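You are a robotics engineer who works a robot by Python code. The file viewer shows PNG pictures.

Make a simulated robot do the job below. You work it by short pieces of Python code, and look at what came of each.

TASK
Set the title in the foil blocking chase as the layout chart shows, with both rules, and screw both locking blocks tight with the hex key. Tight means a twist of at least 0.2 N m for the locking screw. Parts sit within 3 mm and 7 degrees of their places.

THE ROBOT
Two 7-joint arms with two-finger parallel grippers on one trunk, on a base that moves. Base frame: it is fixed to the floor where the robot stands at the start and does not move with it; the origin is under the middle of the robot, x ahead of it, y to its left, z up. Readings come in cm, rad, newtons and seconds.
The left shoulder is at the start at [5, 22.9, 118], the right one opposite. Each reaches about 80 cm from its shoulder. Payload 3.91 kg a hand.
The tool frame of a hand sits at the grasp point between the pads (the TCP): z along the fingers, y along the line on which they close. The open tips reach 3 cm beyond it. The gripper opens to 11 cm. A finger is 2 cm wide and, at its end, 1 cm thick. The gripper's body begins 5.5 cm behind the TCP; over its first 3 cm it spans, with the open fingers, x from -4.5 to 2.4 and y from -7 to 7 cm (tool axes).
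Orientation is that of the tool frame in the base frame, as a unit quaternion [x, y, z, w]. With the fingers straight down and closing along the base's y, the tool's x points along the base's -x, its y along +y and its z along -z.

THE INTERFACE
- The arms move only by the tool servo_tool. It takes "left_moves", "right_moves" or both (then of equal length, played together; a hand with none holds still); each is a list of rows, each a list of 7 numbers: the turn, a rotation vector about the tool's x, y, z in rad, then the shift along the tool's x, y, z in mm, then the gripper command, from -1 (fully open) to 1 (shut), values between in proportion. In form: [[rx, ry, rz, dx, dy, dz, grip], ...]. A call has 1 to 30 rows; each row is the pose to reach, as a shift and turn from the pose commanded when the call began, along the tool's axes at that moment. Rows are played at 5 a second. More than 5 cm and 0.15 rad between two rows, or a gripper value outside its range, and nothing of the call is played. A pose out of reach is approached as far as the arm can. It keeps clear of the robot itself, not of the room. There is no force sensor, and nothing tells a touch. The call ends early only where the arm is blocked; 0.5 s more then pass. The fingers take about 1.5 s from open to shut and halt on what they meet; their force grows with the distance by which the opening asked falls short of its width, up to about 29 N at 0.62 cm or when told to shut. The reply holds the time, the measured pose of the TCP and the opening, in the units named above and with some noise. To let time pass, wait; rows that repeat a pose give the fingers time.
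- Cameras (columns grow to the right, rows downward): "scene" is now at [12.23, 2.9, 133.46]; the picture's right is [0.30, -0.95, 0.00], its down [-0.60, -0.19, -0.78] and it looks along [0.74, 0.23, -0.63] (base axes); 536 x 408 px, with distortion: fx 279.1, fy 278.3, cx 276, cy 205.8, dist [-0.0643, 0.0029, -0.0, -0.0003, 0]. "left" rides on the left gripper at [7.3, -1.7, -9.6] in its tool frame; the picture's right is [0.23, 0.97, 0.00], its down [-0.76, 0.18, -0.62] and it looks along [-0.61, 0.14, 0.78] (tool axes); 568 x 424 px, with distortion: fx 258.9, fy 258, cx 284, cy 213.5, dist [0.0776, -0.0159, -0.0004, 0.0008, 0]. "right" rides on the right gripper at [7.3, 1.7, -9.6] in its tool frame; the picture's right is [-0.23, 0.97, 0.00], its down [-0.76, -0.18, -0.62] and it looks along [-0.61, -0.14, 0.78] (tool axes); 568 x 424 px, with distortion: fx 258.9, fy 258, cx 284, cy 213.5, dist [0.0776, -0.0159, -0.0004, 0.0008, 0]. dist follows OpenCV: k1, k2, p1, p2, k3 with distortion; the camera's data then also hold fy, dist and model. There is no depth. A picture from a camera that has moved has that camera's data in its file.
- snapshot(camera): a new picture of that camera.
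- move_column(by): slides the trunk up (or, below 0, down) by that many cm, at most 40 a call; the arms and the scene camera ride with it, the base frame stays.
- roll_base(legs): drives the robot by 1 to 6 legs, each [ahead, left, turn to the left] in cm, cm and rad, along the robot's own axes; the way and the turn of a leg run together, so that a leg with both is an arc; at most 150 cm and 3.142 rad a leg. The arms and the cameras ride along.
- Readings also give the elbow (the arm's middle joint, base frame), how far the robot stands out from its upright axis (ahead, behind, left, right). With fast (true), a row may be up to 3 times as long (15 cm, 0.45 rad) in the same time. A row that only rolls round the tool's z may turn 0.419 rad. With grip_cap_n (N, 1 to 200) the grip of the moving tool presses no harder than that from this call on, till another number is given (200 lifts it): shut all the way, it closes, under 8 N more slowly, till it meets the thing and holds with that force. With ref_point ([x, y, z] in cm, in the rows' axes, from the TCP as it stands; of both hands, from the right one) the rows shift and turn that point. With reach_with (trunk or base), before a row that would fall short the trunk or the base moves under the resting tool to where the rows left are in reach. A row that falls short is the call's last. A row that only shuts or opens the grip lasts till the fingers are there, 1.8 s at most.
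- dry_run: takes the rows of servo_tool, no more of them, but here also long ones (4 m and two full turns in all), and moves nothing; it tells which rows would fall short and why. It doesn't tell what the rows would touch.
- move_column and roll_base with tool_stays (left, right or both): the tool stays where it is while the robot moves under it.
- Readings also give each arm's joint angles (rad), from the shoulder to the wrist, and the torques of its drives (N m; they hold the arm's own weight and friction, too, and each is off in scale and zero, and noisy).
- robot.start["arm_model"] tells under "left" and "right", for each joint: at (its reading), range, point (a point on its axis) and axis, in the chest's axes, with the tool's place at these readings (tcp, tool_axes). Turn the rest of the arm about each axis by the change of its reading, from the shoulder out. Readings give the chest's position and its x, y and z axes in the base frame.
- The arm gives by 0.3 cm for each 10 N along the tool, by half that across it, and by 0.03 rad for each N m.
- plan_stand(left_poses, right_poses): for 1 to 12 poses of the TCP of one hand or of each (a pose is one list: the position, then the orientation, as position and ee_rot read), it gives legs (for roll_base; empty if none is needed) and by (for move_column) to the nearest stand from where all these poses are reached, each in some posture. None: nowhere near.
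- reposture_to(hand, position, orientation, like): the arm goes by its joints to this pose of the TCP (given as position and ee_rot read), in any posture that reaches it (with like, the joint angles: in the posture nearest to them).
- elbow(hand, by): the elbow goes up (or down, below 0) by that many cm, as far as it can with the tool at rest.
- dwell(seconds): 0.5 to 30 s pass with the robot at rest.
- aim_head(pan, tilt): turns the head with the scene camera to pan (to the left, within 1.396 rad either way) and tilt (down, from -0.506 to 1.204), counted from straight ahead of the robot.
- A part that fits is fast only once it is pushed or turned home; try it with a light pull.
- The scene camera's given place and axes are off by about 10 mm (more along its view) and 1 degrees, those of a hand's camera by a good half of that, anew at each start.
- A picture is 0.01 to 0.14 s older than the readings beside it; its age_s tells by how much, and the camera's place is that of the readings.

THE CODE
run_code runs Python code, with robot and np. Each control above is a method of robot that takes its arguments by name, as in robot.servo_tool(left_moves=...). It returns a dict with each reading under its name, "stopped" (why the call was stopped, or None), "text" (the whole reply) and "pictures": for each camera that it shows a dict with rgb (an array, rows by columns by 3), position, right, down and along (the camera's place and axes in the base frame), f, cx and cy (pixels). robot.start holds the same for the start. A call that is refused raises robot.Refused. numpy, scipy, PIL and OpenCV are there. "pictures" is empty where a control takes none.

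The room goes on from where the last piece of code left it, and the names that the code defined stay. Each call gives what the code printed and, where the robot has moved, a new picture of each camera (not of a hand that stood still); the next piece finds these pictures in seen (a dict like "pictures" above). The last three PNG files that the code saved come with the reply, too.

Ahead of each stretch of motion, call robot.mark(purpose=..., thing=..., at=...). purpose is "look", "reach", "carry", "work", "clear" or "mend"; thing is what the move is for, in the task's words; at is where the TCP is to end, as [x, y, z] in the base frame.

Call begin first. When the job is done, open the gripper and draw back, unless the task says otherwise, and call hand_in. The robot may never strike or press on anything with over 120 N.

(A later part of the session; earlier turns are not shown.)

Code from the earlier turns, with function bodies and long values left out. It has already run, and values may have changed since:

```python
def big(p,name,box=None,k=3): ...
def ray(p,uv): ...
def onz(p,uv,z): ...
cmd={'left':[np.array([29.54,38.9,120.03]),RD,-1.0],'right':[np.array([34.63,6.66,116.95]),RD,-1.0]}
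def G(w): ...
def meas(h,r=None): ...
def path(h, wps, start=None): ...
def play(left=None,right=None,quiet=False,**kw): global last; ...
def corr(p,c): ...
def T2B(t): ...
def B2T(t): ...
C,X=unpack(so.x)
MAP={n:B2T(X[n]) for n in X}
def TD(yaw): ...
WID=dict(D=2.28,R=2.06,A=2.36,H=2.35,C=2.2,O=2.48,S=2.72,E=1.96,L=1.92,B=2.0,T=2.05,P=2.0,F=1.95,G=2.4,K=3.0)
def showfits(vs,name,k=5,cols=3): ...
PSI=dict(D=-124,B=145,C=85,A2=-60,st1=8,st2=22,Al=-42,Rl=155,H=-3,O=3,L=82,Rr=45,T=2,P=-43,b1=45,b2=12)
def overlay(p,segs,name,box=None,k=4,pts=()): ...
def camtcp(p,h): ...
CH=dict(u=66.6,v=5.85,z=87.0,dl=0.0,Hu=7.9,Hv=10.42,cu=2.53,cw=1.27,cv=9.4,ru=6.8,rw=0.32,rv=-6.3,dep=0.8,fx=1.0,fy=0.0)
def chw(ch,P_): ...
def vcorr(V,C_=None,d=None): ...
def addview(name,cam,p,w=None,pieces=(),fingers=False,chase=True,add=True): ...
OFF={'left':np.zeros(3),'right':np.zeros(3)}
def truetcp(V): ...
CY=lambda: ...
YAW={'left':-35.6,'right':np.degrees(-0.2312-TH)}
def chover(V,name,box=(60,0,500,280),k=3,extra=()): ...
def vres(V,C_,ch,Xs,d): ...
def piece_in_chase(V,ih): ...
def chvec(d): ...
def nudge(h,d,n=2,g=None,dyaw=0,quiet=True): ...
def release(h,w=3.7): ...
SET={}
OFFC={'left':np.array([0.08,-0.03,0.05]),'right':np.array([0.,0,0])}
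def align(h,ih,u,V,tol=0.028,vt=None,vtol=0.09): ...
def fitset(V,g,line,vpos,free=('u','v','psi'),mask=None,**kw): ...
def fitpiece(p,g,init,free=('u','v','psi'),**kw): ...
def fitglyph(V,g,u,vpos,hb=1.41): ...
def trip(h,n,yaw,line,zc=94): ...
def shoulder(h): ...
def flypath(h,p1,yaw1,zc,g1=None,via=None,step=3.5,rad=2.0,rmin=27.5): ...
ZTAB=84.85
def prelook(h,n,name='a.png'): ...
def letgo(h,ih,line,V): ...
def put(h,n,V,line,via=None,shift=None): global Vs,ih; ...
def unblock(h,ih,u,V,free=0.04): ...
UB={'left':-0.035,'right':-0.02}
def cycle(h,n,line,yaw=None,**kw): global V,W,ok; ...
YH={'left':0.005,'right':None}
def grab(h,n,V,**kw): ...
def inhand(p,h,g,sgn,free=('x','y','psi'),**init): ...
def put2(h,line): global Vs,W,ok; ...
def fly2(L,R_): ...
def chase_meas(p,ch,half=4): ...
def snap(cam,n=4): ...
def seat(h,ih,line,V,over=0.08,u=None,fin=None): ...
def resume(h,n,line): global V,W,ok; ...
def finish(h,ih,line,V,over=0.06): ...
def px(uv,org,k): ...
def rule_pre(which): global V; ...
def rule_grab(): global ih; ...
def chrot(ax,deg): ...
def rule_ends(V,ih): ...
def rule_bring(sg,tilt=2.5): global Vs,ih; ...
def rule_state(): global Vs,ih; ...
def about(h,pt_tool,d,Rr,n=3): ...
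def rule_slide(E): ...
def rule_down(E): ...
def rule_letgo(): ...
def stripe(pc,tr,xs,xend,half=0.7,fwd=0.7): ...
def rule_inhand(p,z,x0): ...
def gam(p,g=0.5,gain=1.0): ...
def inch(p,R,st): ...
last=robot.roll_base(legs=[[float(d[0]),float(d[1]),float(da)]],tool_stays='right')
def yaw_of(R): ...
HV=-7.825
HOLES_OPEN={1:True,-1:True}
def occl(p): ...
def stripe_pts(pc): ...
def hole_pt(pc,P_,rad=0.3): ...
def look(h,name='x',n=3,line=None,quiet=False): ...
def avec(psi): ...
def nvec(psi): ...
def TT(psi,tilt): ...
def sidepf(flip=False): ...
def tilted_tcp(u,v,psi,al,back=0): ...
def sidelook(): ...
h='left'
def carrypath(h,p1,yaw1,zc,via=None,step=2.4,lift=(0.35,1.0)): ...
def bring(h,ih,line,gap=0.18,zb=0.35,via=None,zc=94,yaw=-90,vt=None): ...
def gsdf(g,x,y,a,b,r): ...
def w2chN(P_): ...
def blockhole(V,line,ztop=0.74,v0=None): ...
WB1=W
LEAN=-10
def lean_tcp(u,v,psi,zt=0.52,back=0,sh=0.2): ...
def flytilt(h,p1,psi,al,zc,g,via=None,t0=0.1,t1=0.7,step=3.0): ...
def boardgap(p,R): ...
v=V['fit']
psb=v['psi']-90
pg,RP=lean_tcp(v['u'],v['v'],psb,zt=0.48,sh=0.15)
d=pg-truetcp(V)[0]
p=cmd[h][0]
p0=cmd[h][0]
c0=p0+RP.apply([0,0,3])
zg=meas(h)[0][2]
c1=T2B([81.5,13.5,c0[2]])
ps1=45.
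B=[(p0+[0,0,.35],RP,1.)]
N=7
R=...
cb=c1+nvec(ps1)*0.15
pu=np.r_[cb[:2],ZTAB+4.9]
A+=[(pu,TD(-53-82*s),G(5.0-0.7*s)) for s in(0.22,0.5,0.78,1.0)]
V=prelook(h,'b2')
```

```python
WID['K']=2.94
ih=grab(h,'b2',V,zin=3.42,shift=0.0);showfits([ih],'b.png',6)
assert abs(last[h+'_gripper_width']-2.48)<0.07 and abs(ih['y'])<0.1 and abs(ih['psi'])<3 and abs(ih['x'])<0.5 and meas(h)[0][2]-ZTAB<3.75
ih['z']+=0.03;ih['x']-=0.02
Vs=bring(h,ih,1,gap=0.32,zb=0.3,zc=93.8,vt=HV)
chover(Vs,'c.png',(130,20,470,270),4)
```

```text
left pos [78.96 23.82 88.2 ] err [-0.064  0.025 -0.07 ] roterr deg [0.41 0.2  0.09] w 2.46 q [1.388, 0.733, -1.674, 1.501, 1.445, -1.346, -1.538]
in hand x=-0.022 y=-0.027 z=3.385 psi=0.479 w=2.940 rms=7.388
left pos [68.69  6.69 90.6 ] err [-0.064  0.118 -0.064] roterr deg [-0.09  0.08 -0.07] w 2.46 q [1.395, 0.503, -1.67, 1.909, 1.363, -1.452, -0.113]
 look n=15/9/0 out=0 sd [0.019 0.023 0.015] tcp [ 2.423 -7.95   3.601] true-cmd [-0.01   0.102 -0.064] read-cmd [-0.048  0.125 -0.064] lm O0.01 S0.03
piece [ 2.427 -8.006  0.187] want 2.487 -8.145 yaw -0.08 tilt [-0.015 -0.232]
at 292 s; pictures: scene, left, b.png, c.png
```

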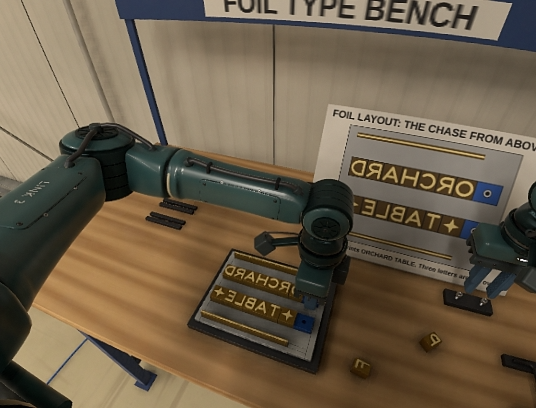

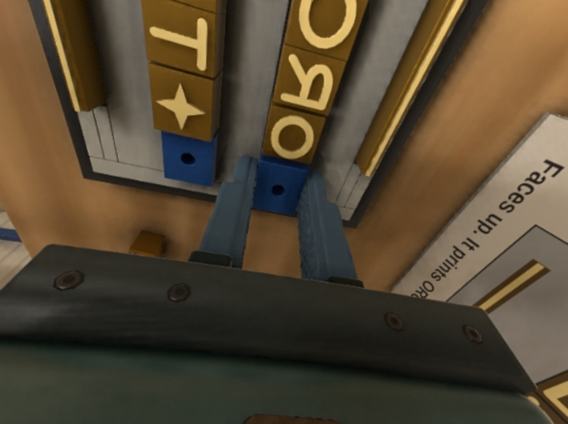

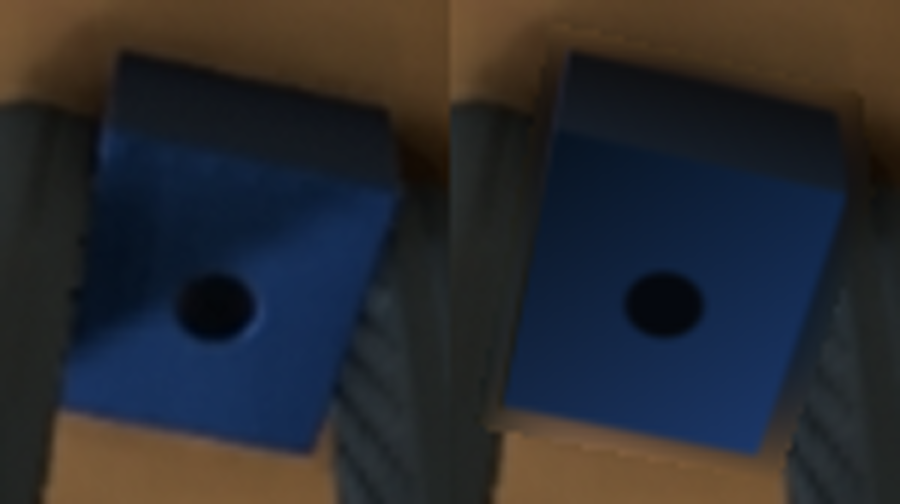

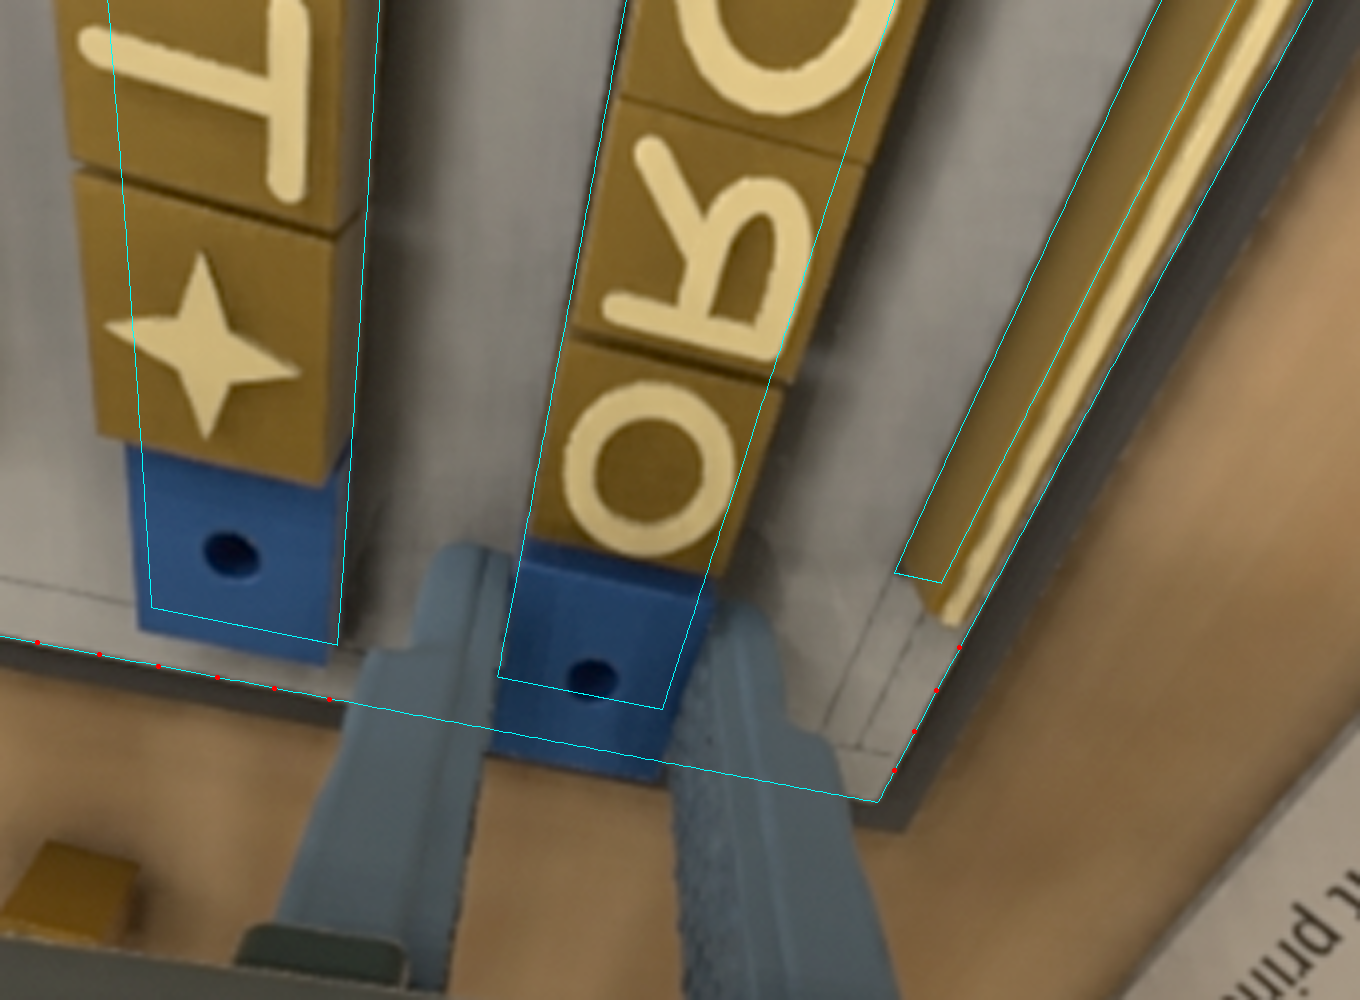

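```python
for zt in(0.65,0.72,0.8): print(zt,blockhole(Vs,-1,zt),blockhole(WB1,-1,zt))
ih.update(x=-0.08,z=3.47)
Pc,ya,ti=piece_in_chase(Vs,ih);print(Pc)
p=cmd[h][0];du=CH['cu']+UB[h]-Pc[0];dv=HV+0.05-Pc[1]
play(left=path(h,[(p+chvec([du,dv,0.15-Pc[2]]),None,None,dict(n=2)),(p+chvec([du,dv,-0.22-Pc[2]]),None,None,dict(n=2))]),quiet=True)
Vs=look(h);print(piece_in_chase(Vs,ih),blockhole(Vs,1,truetcp(Vs)[0][2]-CH['z']-2.0));chover(Vs,'c.png',(170,80,400,240),6)
```

```text
0.65 [-2.529 -7.867  0.34   4.768] [-2.487 -7.871  0.333  5.239]
0.72 [-2.509 -7.826  0.338  4.725] [-2.495 -7.828  0.331  5.207]
0.8 [-2.487 -7.778  0.336  4.68 ] [-2.504 -7.778  0.329  5.176]
[ 2.427 -8.045  0.132]
 look n=15/10/1 out=2 sd [0.018 0.03  0.015] tcp [ 2.517 -7.776  3.249] true-cmd [ 0.025  0.007 -0.065] read-cmd [-0.004  0.044 -0.002] lm O0.13 S0.03
(array([ 2.519, -7.872, -0.221]), np.float64(-0.10460663787060298), array([-0.061, -0.256])) [ 2.511 -7.88   0.339  4.449]
at 293 s; pictures: scene, left, c.png
```

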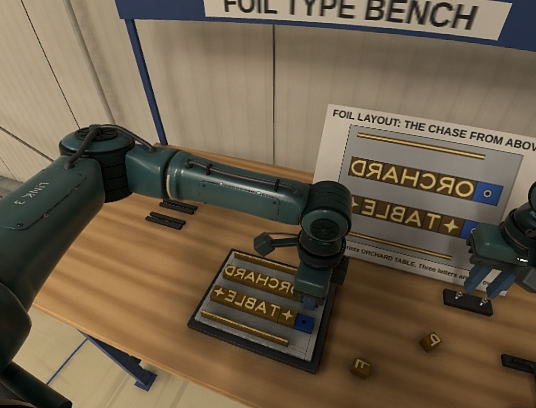

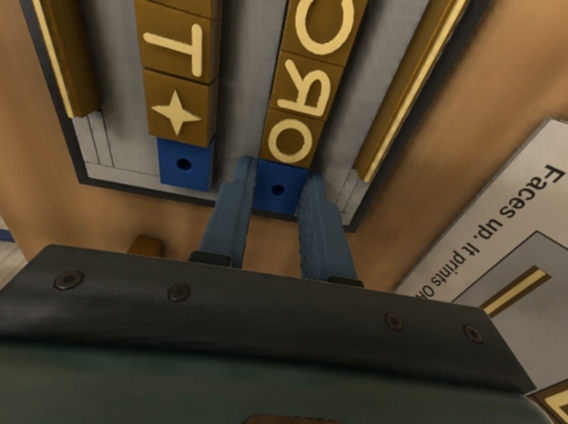

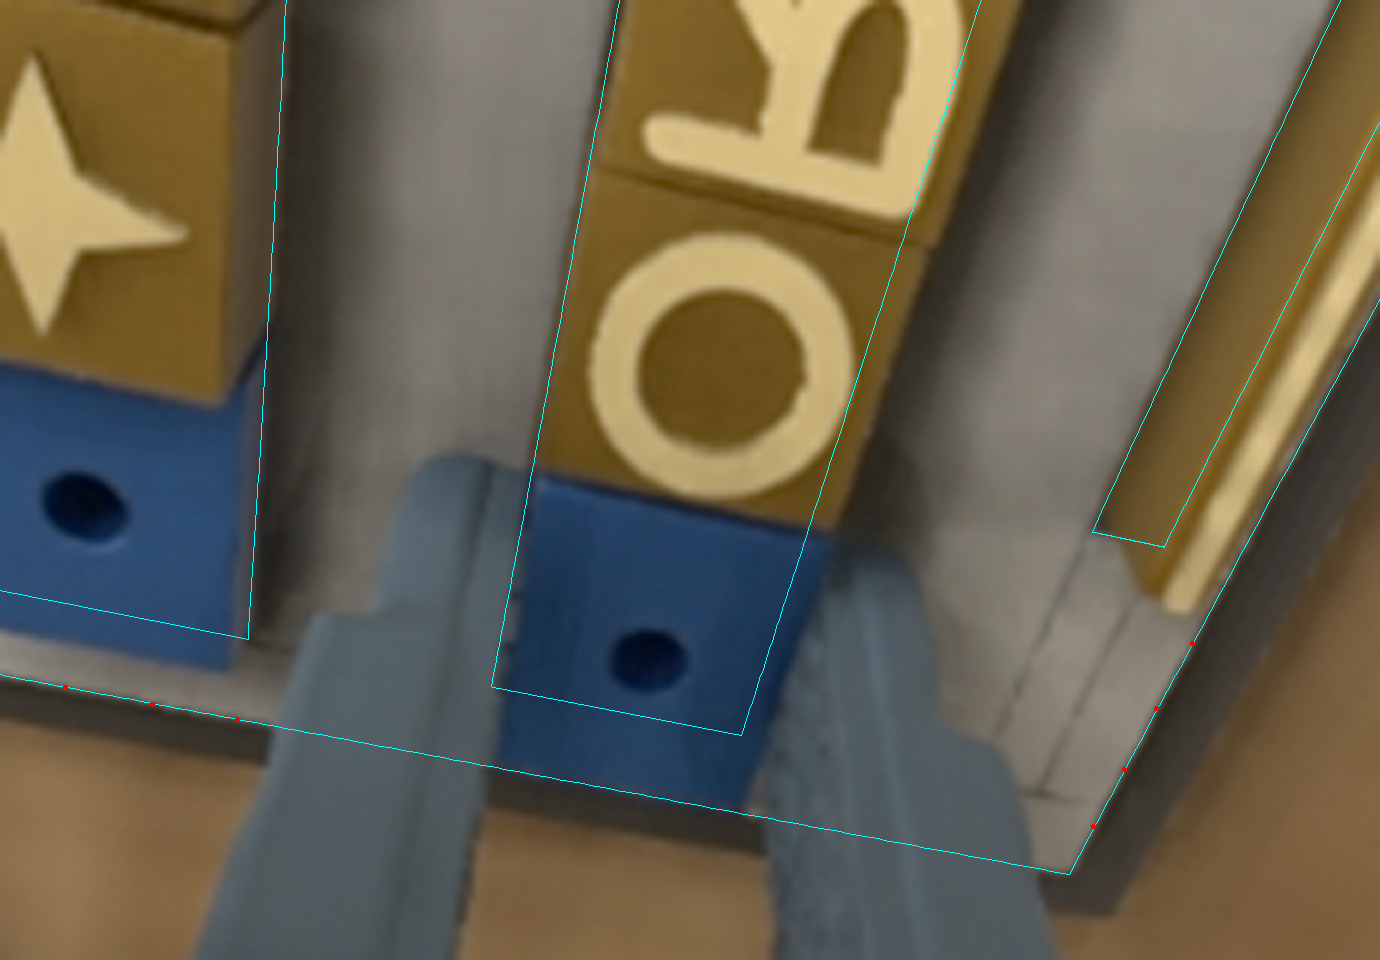

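```python
SET[1][-1]=('O',-5.01,2.38);HOLES_OPEN[1]=False
nudge(h,[0,0.02,-0.1],1);Vs=look(h);print(piece_in_chase(Vs,ih),blockhole(Vs,1,truetcp(Vs)[0][2]-CH['z']-1.96))
b=blockhole(Vs,1,truetcp(Vs)[0][2]-CH['z']-1.96)
if abs(b[1]-HV)<0.06:
    robot.mark(purpose='clear',thing='locking block',at=(cmd[h][0]+[0,0,4]).tolist())
    release(h);W=look(h);WB2=W
    print(blockhole(W,1,0.735),blockhole(W,-1,0.735))
    chover(W,'c.png',(130,80,400,240),5)
```

```text
look n=15/9/0 out=0 sd [0.018 0.024 0.015] tcp [ 2.509 -7.795  3.254] true-cmd [ 0.016 -0.031  0.041] read-cmd [-0.015  0.015  0.108] lm O0.01 S0.03
(array([ 2.512, -7.892, -0.215]), np.float64(-0.10749496842768735), array([-0.022, -0.275])) [ 2.498 -7.873  0.338  4.392]
 look n=18/10/0 out=0 sd [0.016 0.02  0.016] tcp [ 2.542 -7.782  3.192] true-cmd [ 0.049 -0.019 -0.022] read-cmd [0.018 0.031 0.048] lm O0.01 S0.03
[ 2.52  -7.813  0.335  4.053] [-2.504 -7.813  0.339  5.199]
at 294 s; pictures: scene, left, c.png
```

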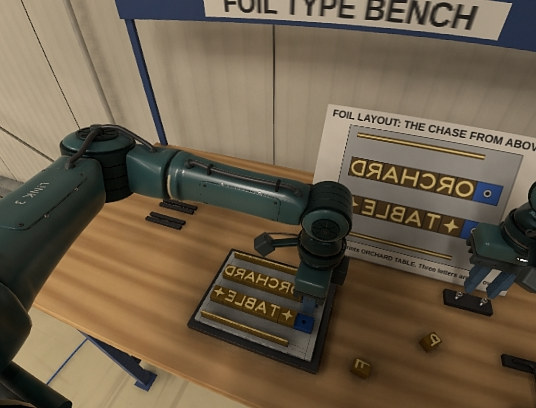

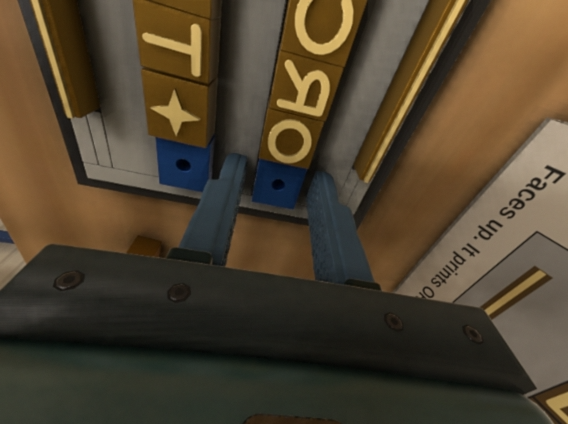

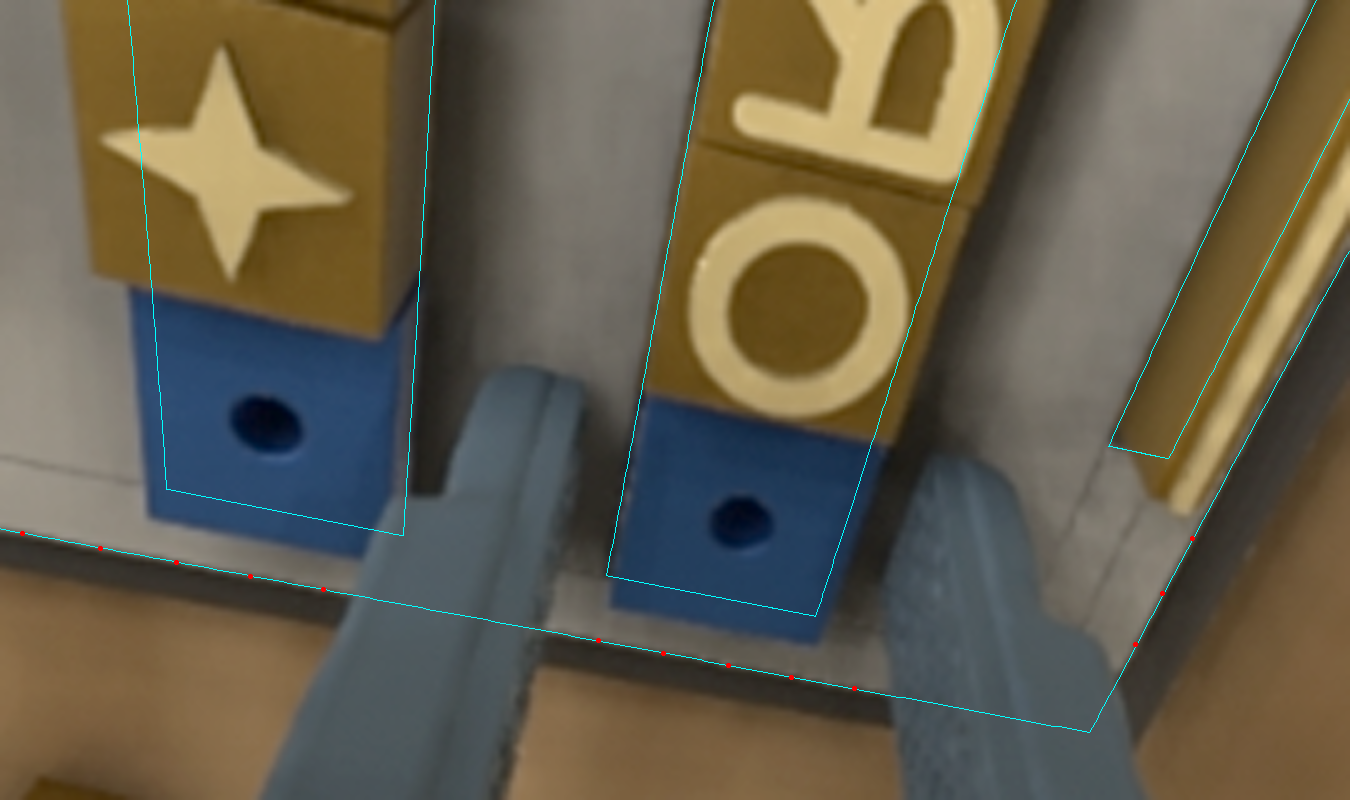

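```python
SET[1].append(('K',-7.813,2.94));BH={1:(2.52,-7.813),-1:(-2.504,-7.813)}
R0=snap('right',8);big(R0,'a.png',k=2);big(R0,'b.png',(220,100,400,200),8)
print(C['right'])
```

```text
[-0.582 -0.043  0.144  0.019 -0.007 -0.002]
at 294 s; pictures: a.png, b.png
```

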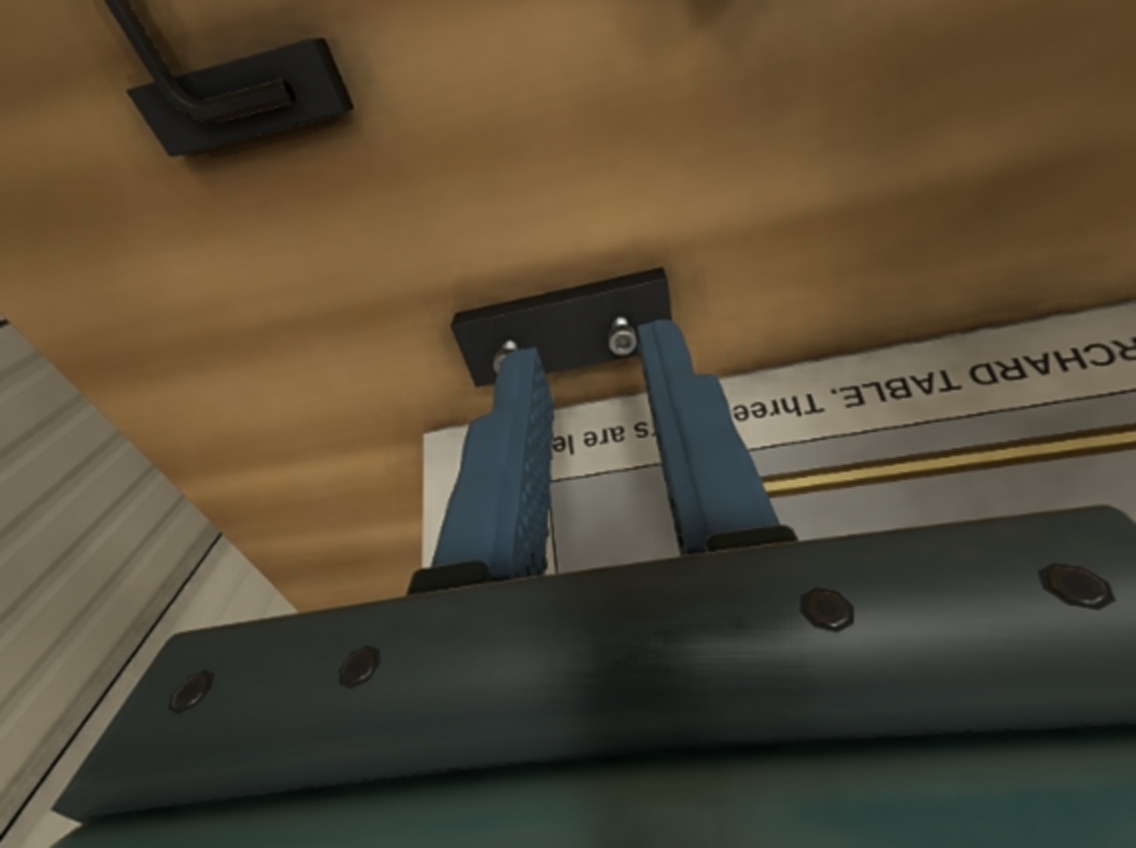

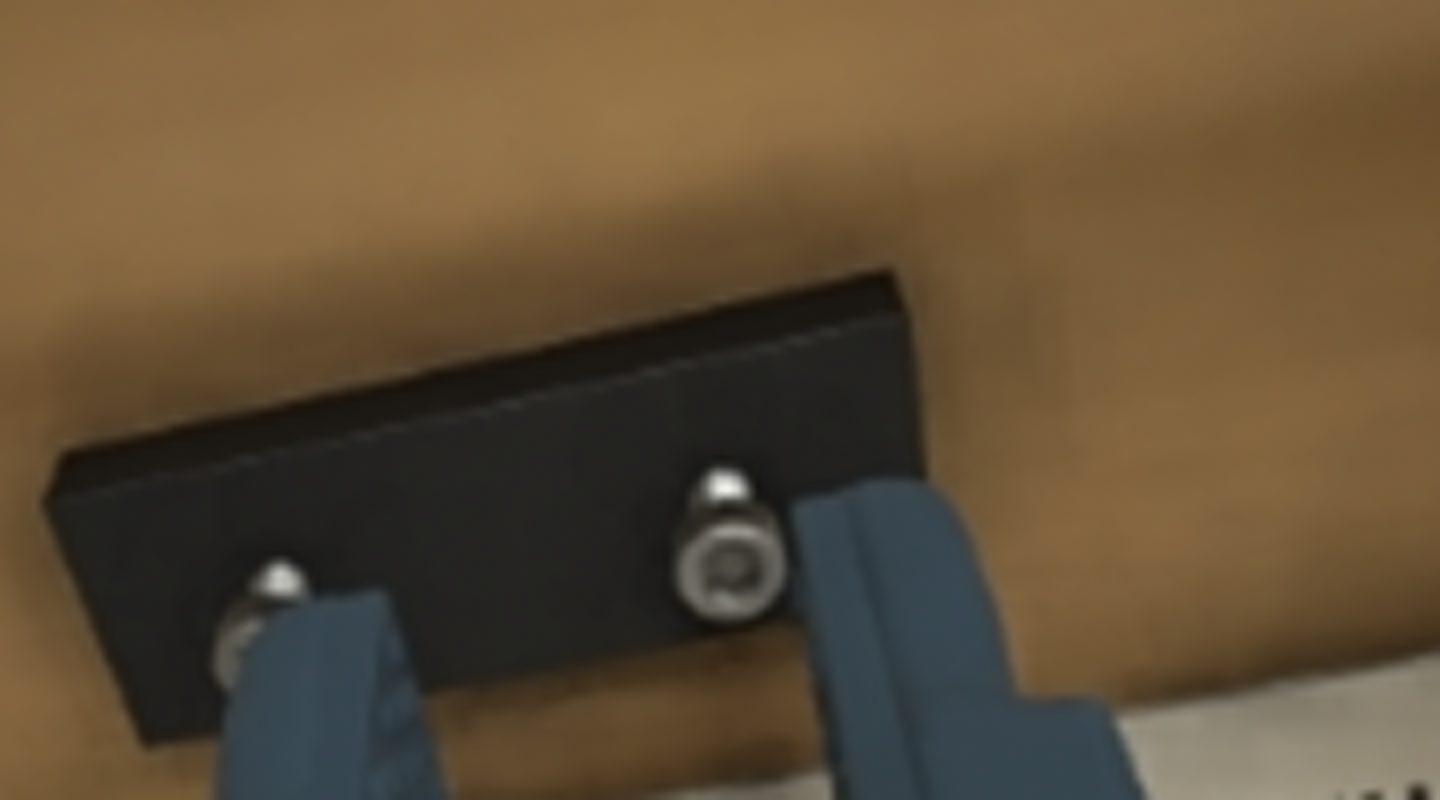

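```python
OFF['right']=np.array([0.05,0,0.]);OFFC['right']=np.array([0.05,0,0.05])
VR0=addview('R0s','right',R0,add=False,chase=False);pc=vcorr(VR0)
s1=B2T(onz(pc,px([730,572],[220,100],8),87.45));print(s1)
SCR={'s1':s1,'s2':s1+[0.02,-4.5,0]}
gp=T2B([s1[0]+0.35,s1[1],87.45+2.0])
robot.mark(purpose='reach',thing='locking screw',at=gp.tolist())
Lp=flypath('left',T2B([65,18,97]),-90,94,G(2.6),step=3.2)
Rp=path('right',[(gp+[0,0,2.6]-OFF['right'],TD(0),G(2.4),dict(n=5))])
print(len(Lp));Rp=[tuple(cmd['right'])]*max(0,len(Lp)-5)+Rp
r=play(left=Lp,right=Rp);YAW['left']=-90;YAW['right']=0
R1=snap('right',8);big(R1,'b.png',(220,110,380,220),8)
```

```text
R0s 0 0 {}
[ 78.619 -28.348  87.45 ]
10
left pos [62.18 26.13 97.24] err [-0.006  0.017  0.24 ] roterr deg [ 0.25 -0.07 -0.08] w 2.63 q [1.475, 1.232, -1.574, 2.26, 1.482, -1.522, -0.513]
right pos [ 81.94 -18.14  92.18] err [ 0.059 -0.056  0.13 ] roterr deg [-0.11 -0.01  0.04] w 2.41 q [1.492, 0.688, -1.719, 1.593, -1.637, 1.377, -2.257]
at 297 s; pictures: scene, right, left, b.png
```

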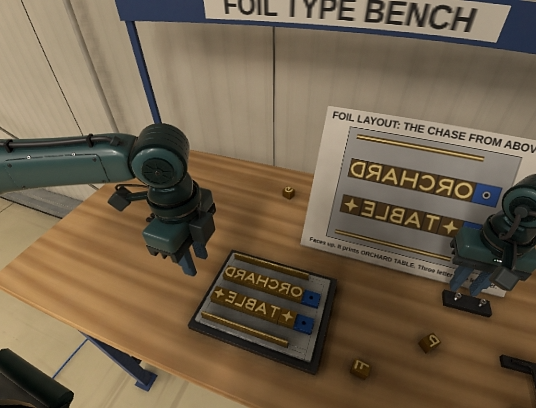

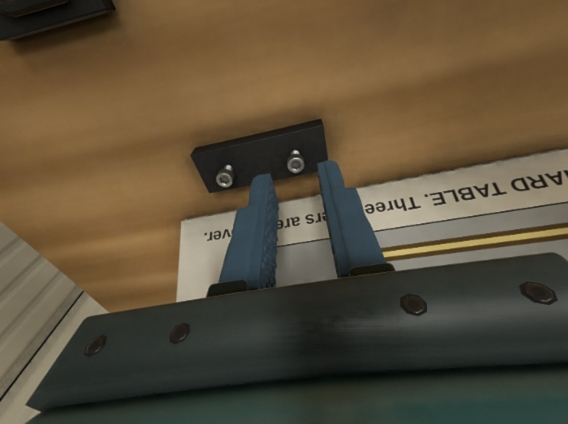

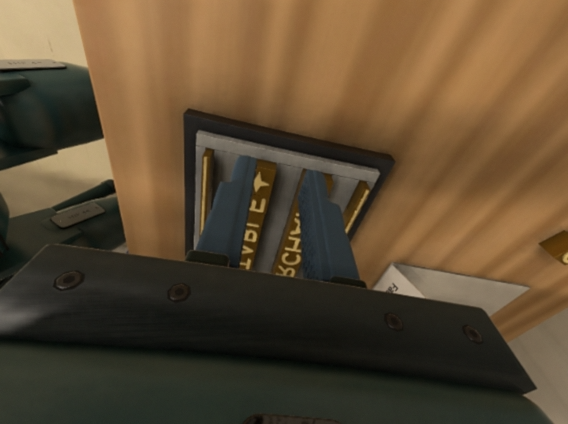

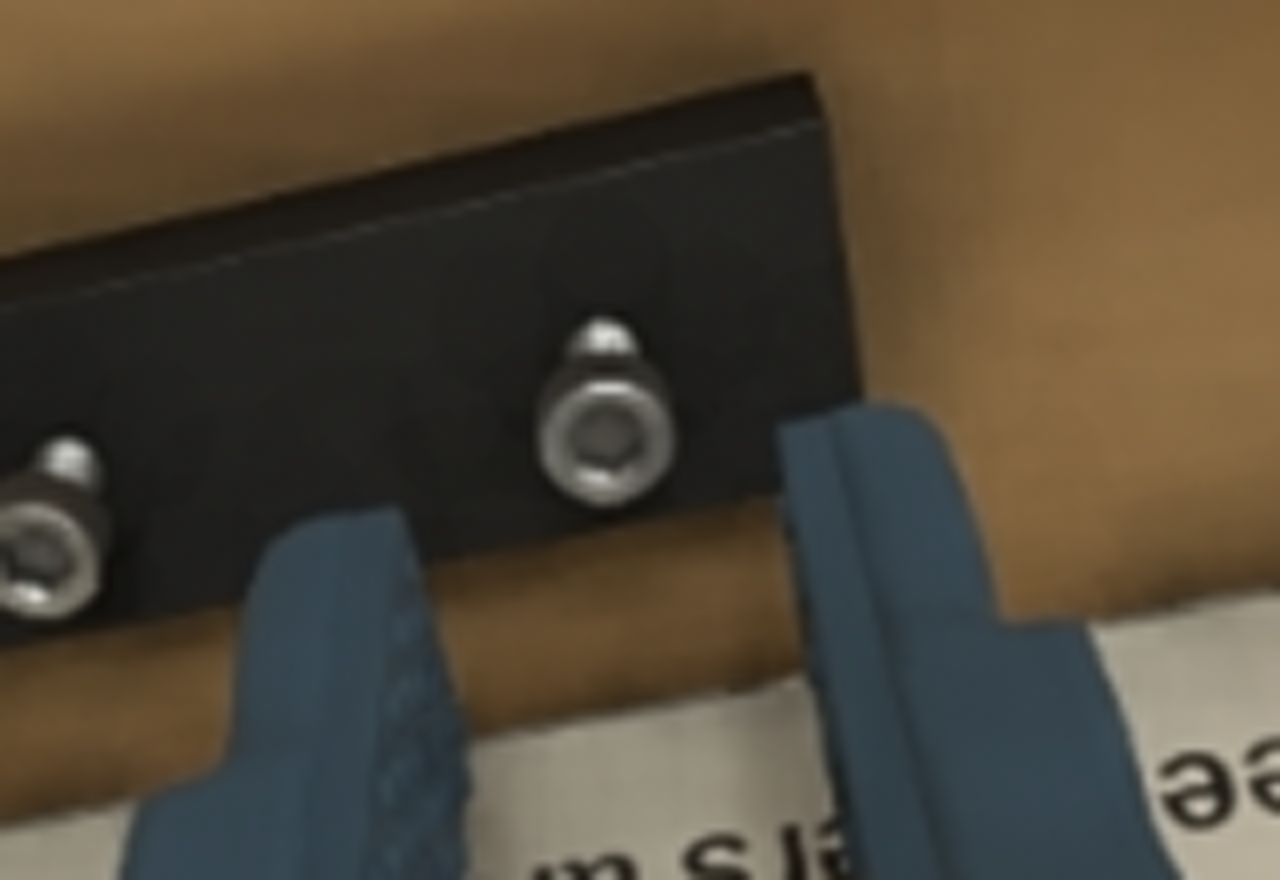

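```python
def circ(c,r,R=None,n=16):
    a=np.linspace(0,2*np.pi,n+1);Q=np.c_[r*np.cos(a),r*np.sin(a),0*a];Q=(R.apply(Q) if R is not None else Q)+c
    return [(Q[i],Q[i+1]) for i in range(n)]
h='right'
VR1=addview('R1s','right',R1,add=False,chase=False);VR1['d'][2]=0.5*(cmd[h][0][2]+meas(h)[0][2])-VR1['c'][2];pc=vcorr(VR1)
c1=onz(pc,px([606,443],[220,110],8),87.45);c2=onz(pc,px([35,560],[220,110],8),87.45);print(B2T(c1),B2T(c2),B2T(truetcp(VR1)[0]),B2T(cmd[h][0]))
sg=[]
for c in(c1,c2): sg+=circ(c,.5)+circ(c-[0,0,.6],.5)+circ(c-[0,0,1.5],.3)
overlay(pc,sg,'a.png',(205,135,320,200),10)
SCR={'s1':B2T(c1),'s2':B2T(c2)}
d=c1+T2B([0.35,0,2.0])-truetcp(VR1)[0];print(d);p=cmd[h][0]
r=play(right=path(h,[(p+d*[1,1,.4],None,G(2.2),dict(n=2,ease=False)),(p+d,None,G(2.0),dict(n=2))]))
R2=snap('right',8);big(R2,'b.png',(240,130,350,220),10)
```

```text
R1s 0 0 {}
[ 78.626 -28.25   87.45 ] [ 78.619 -32.786  87.45 ] [ 78.927 -28.294  92.115] [ 78.92  -28.342  92.05 ]
[ 0.043  0.05  -2.665]
right pos [ 81.94 -18.13  89.37] err [ 0.016 -0.096 -0.015] roterr deg [-0.13  0.22  0.15] w 2.41 q [1.447, 0.674, -1.735, 1.567, -1.67, 1.332, -2.26]
at 298 s; pictures: scene, right, a.png, b.png
```

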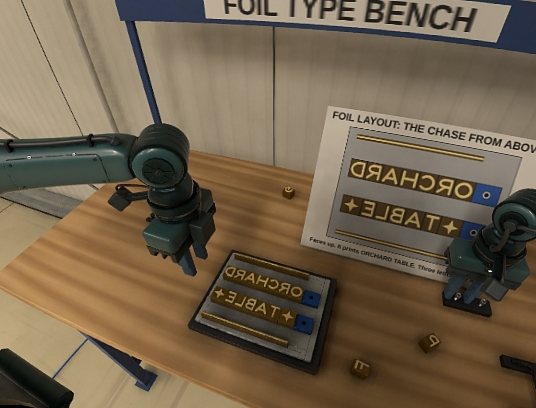

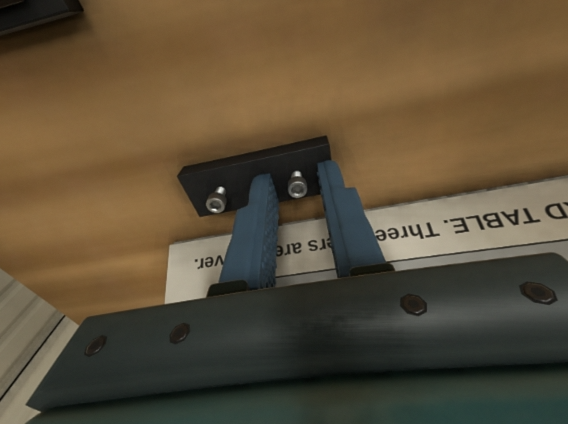

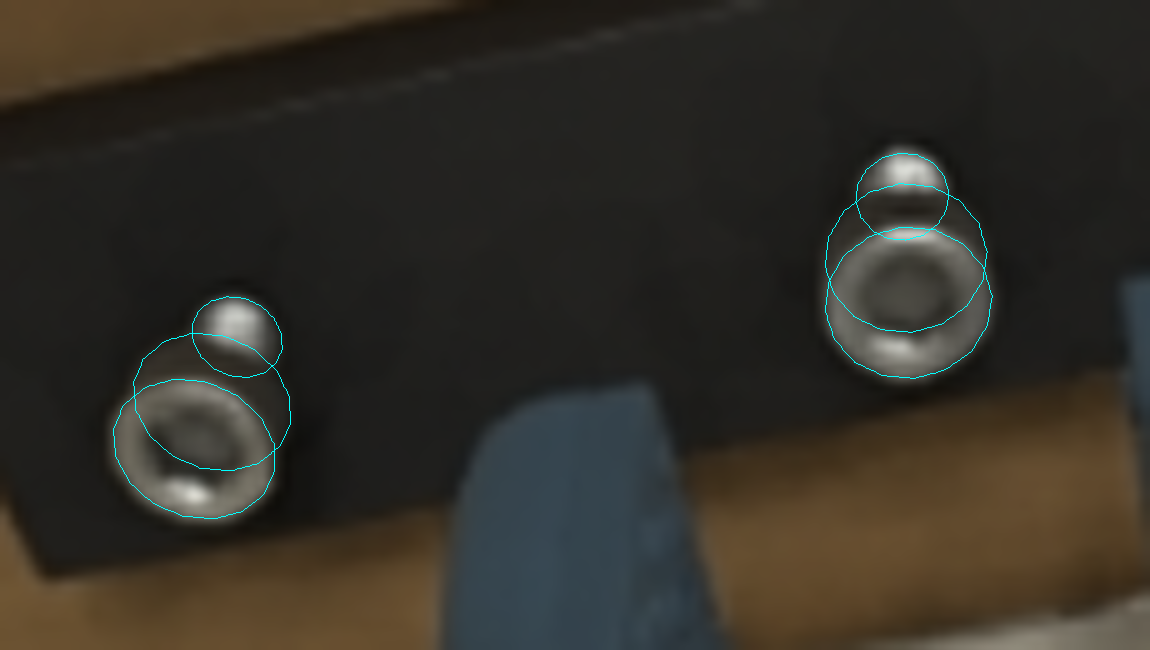

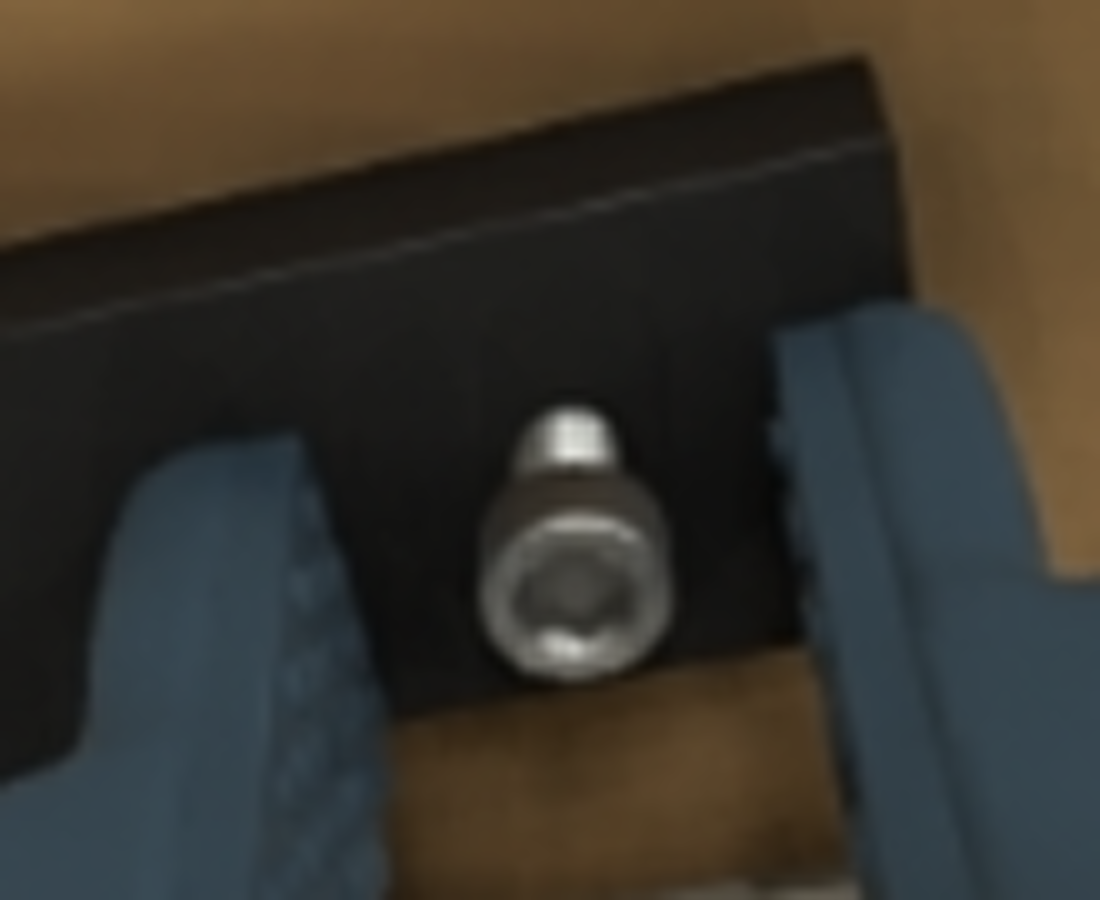

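```python
def tool_pt(p,hh,uv,z):
    pc=corr(p,C[hh]);pp,RR=camtcp(p,hh);o=RR.inv().apply(pc['position']-pp);d=RR.inv().apply(ray(pc,np.array(uv,float)));return o+d*(z-o[2])/d[2]
def toolcam(p,hh):
    pc=corr(p,C[hh]);pp,RR=camtcp(p,hh);q=dict(pc);q['position']=RR.inv().apply(pc['position']-pp)
    for k in('right','down','along'): q[k]=RR.inv().apply(pc[k])
    return q
t=tool_pt(R2,h,px([577,597],[240,130],10),1.93);print(t)
dy=t[1]-YH[h];p,R,g=cmd[h]
A=[(p+R.apply([0,dy,0]),R,G(1.6))] if abs(dy)>0.06 else []
r=play(right=A+[((A[-1][0] if A else p),R,1.0)])
R3=snap('right',8);big(R3,'a.png',(240,130,350,220),10)
```

```text
[0.293 0.071 1.93 ]
right pos [ 81.85 -17.99  89.33] err [-0.065 -0.032 -0.055] roterr deg [-0.13  0.22  0.15] w 0.84 q [1.447, 0.672, -1.735, 1.569, -1.67, 1.332, -2.258]
at 299 s; pictures: scene, right, a.png
```

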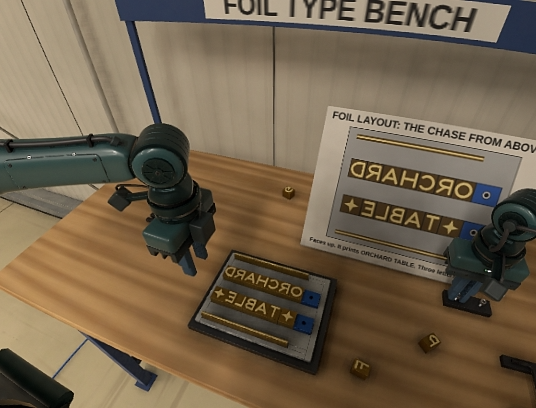

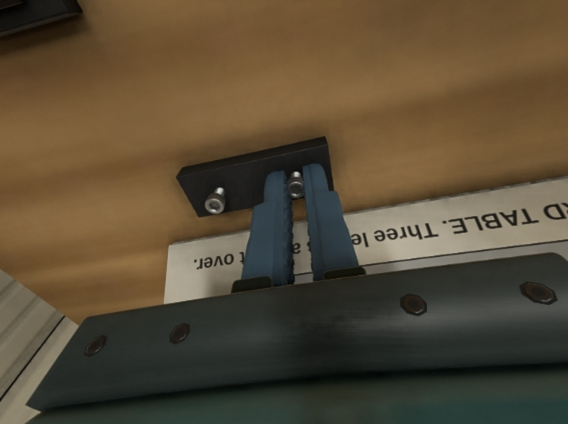

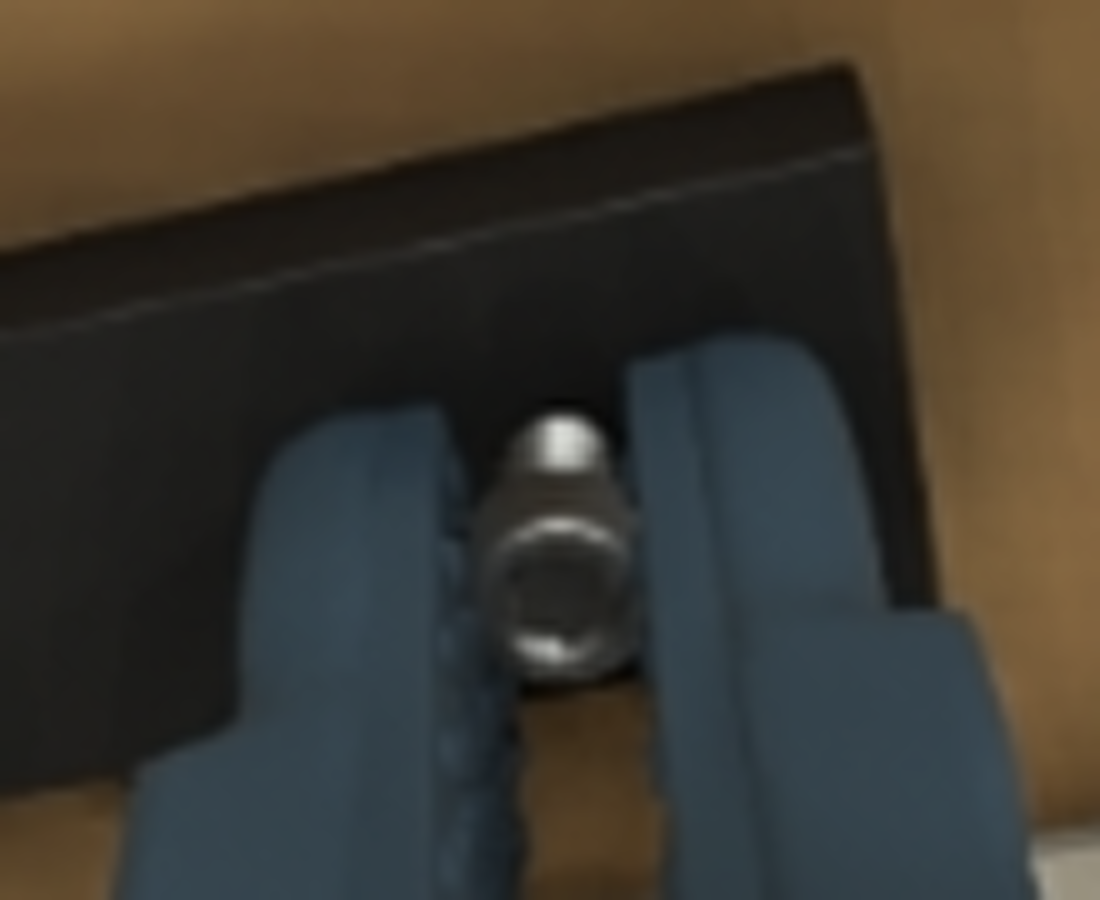

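```python
ZB=0.735
sx=np.array([0.28,YH[h],4.53])
def screw_to(line,sx,hov=0.5,zc=94.5):
    R=TD(-90+CY());off=R.apply(sx)
    robot.mark(purpose='carry',thing='locking screw',at=(chw(CH,[*BH[line],-0.75])-off).tolist())
    play(right=carrypath('right',chw(CH,[*BH[line],ZB+hov])-off-chvec(OFFC['right']),-90+CY(),zc,step=3.0,lift=(0.3,0.9,1.8)));YAW['right']=-90+CY()
    assert last['right_gripper_width']>0.6,'LOST'
screw_to(1,sx)
Vs=look(h,n=8);chover(Vs,'c.png',(130,20,470,270),4);big(gam(Vs['p']) if False else Vs['p'],'a.png',(240,120,350,210),10)
```

```text
right pos [68.71  6.6  92.42] err [-0.092  0.062 -0.294] roterr deg [-0.14 -0.33  0.01] w 0.84 q [1.457, 0.058, -1.682, 1.581, -1.691, 1.457, -0.065]
 look n=22/11/0 out=0 sd [0.019 0.028 0.017] tcp [ 2.537 -8.012  5.568] true-cmd [ 0.062  0.081 -0.147] read-cmd [-0.083  0.074 -0.294] lm O-0.01 S0.03
at 303 s; pictures: scene, right, c.png, a.png
```

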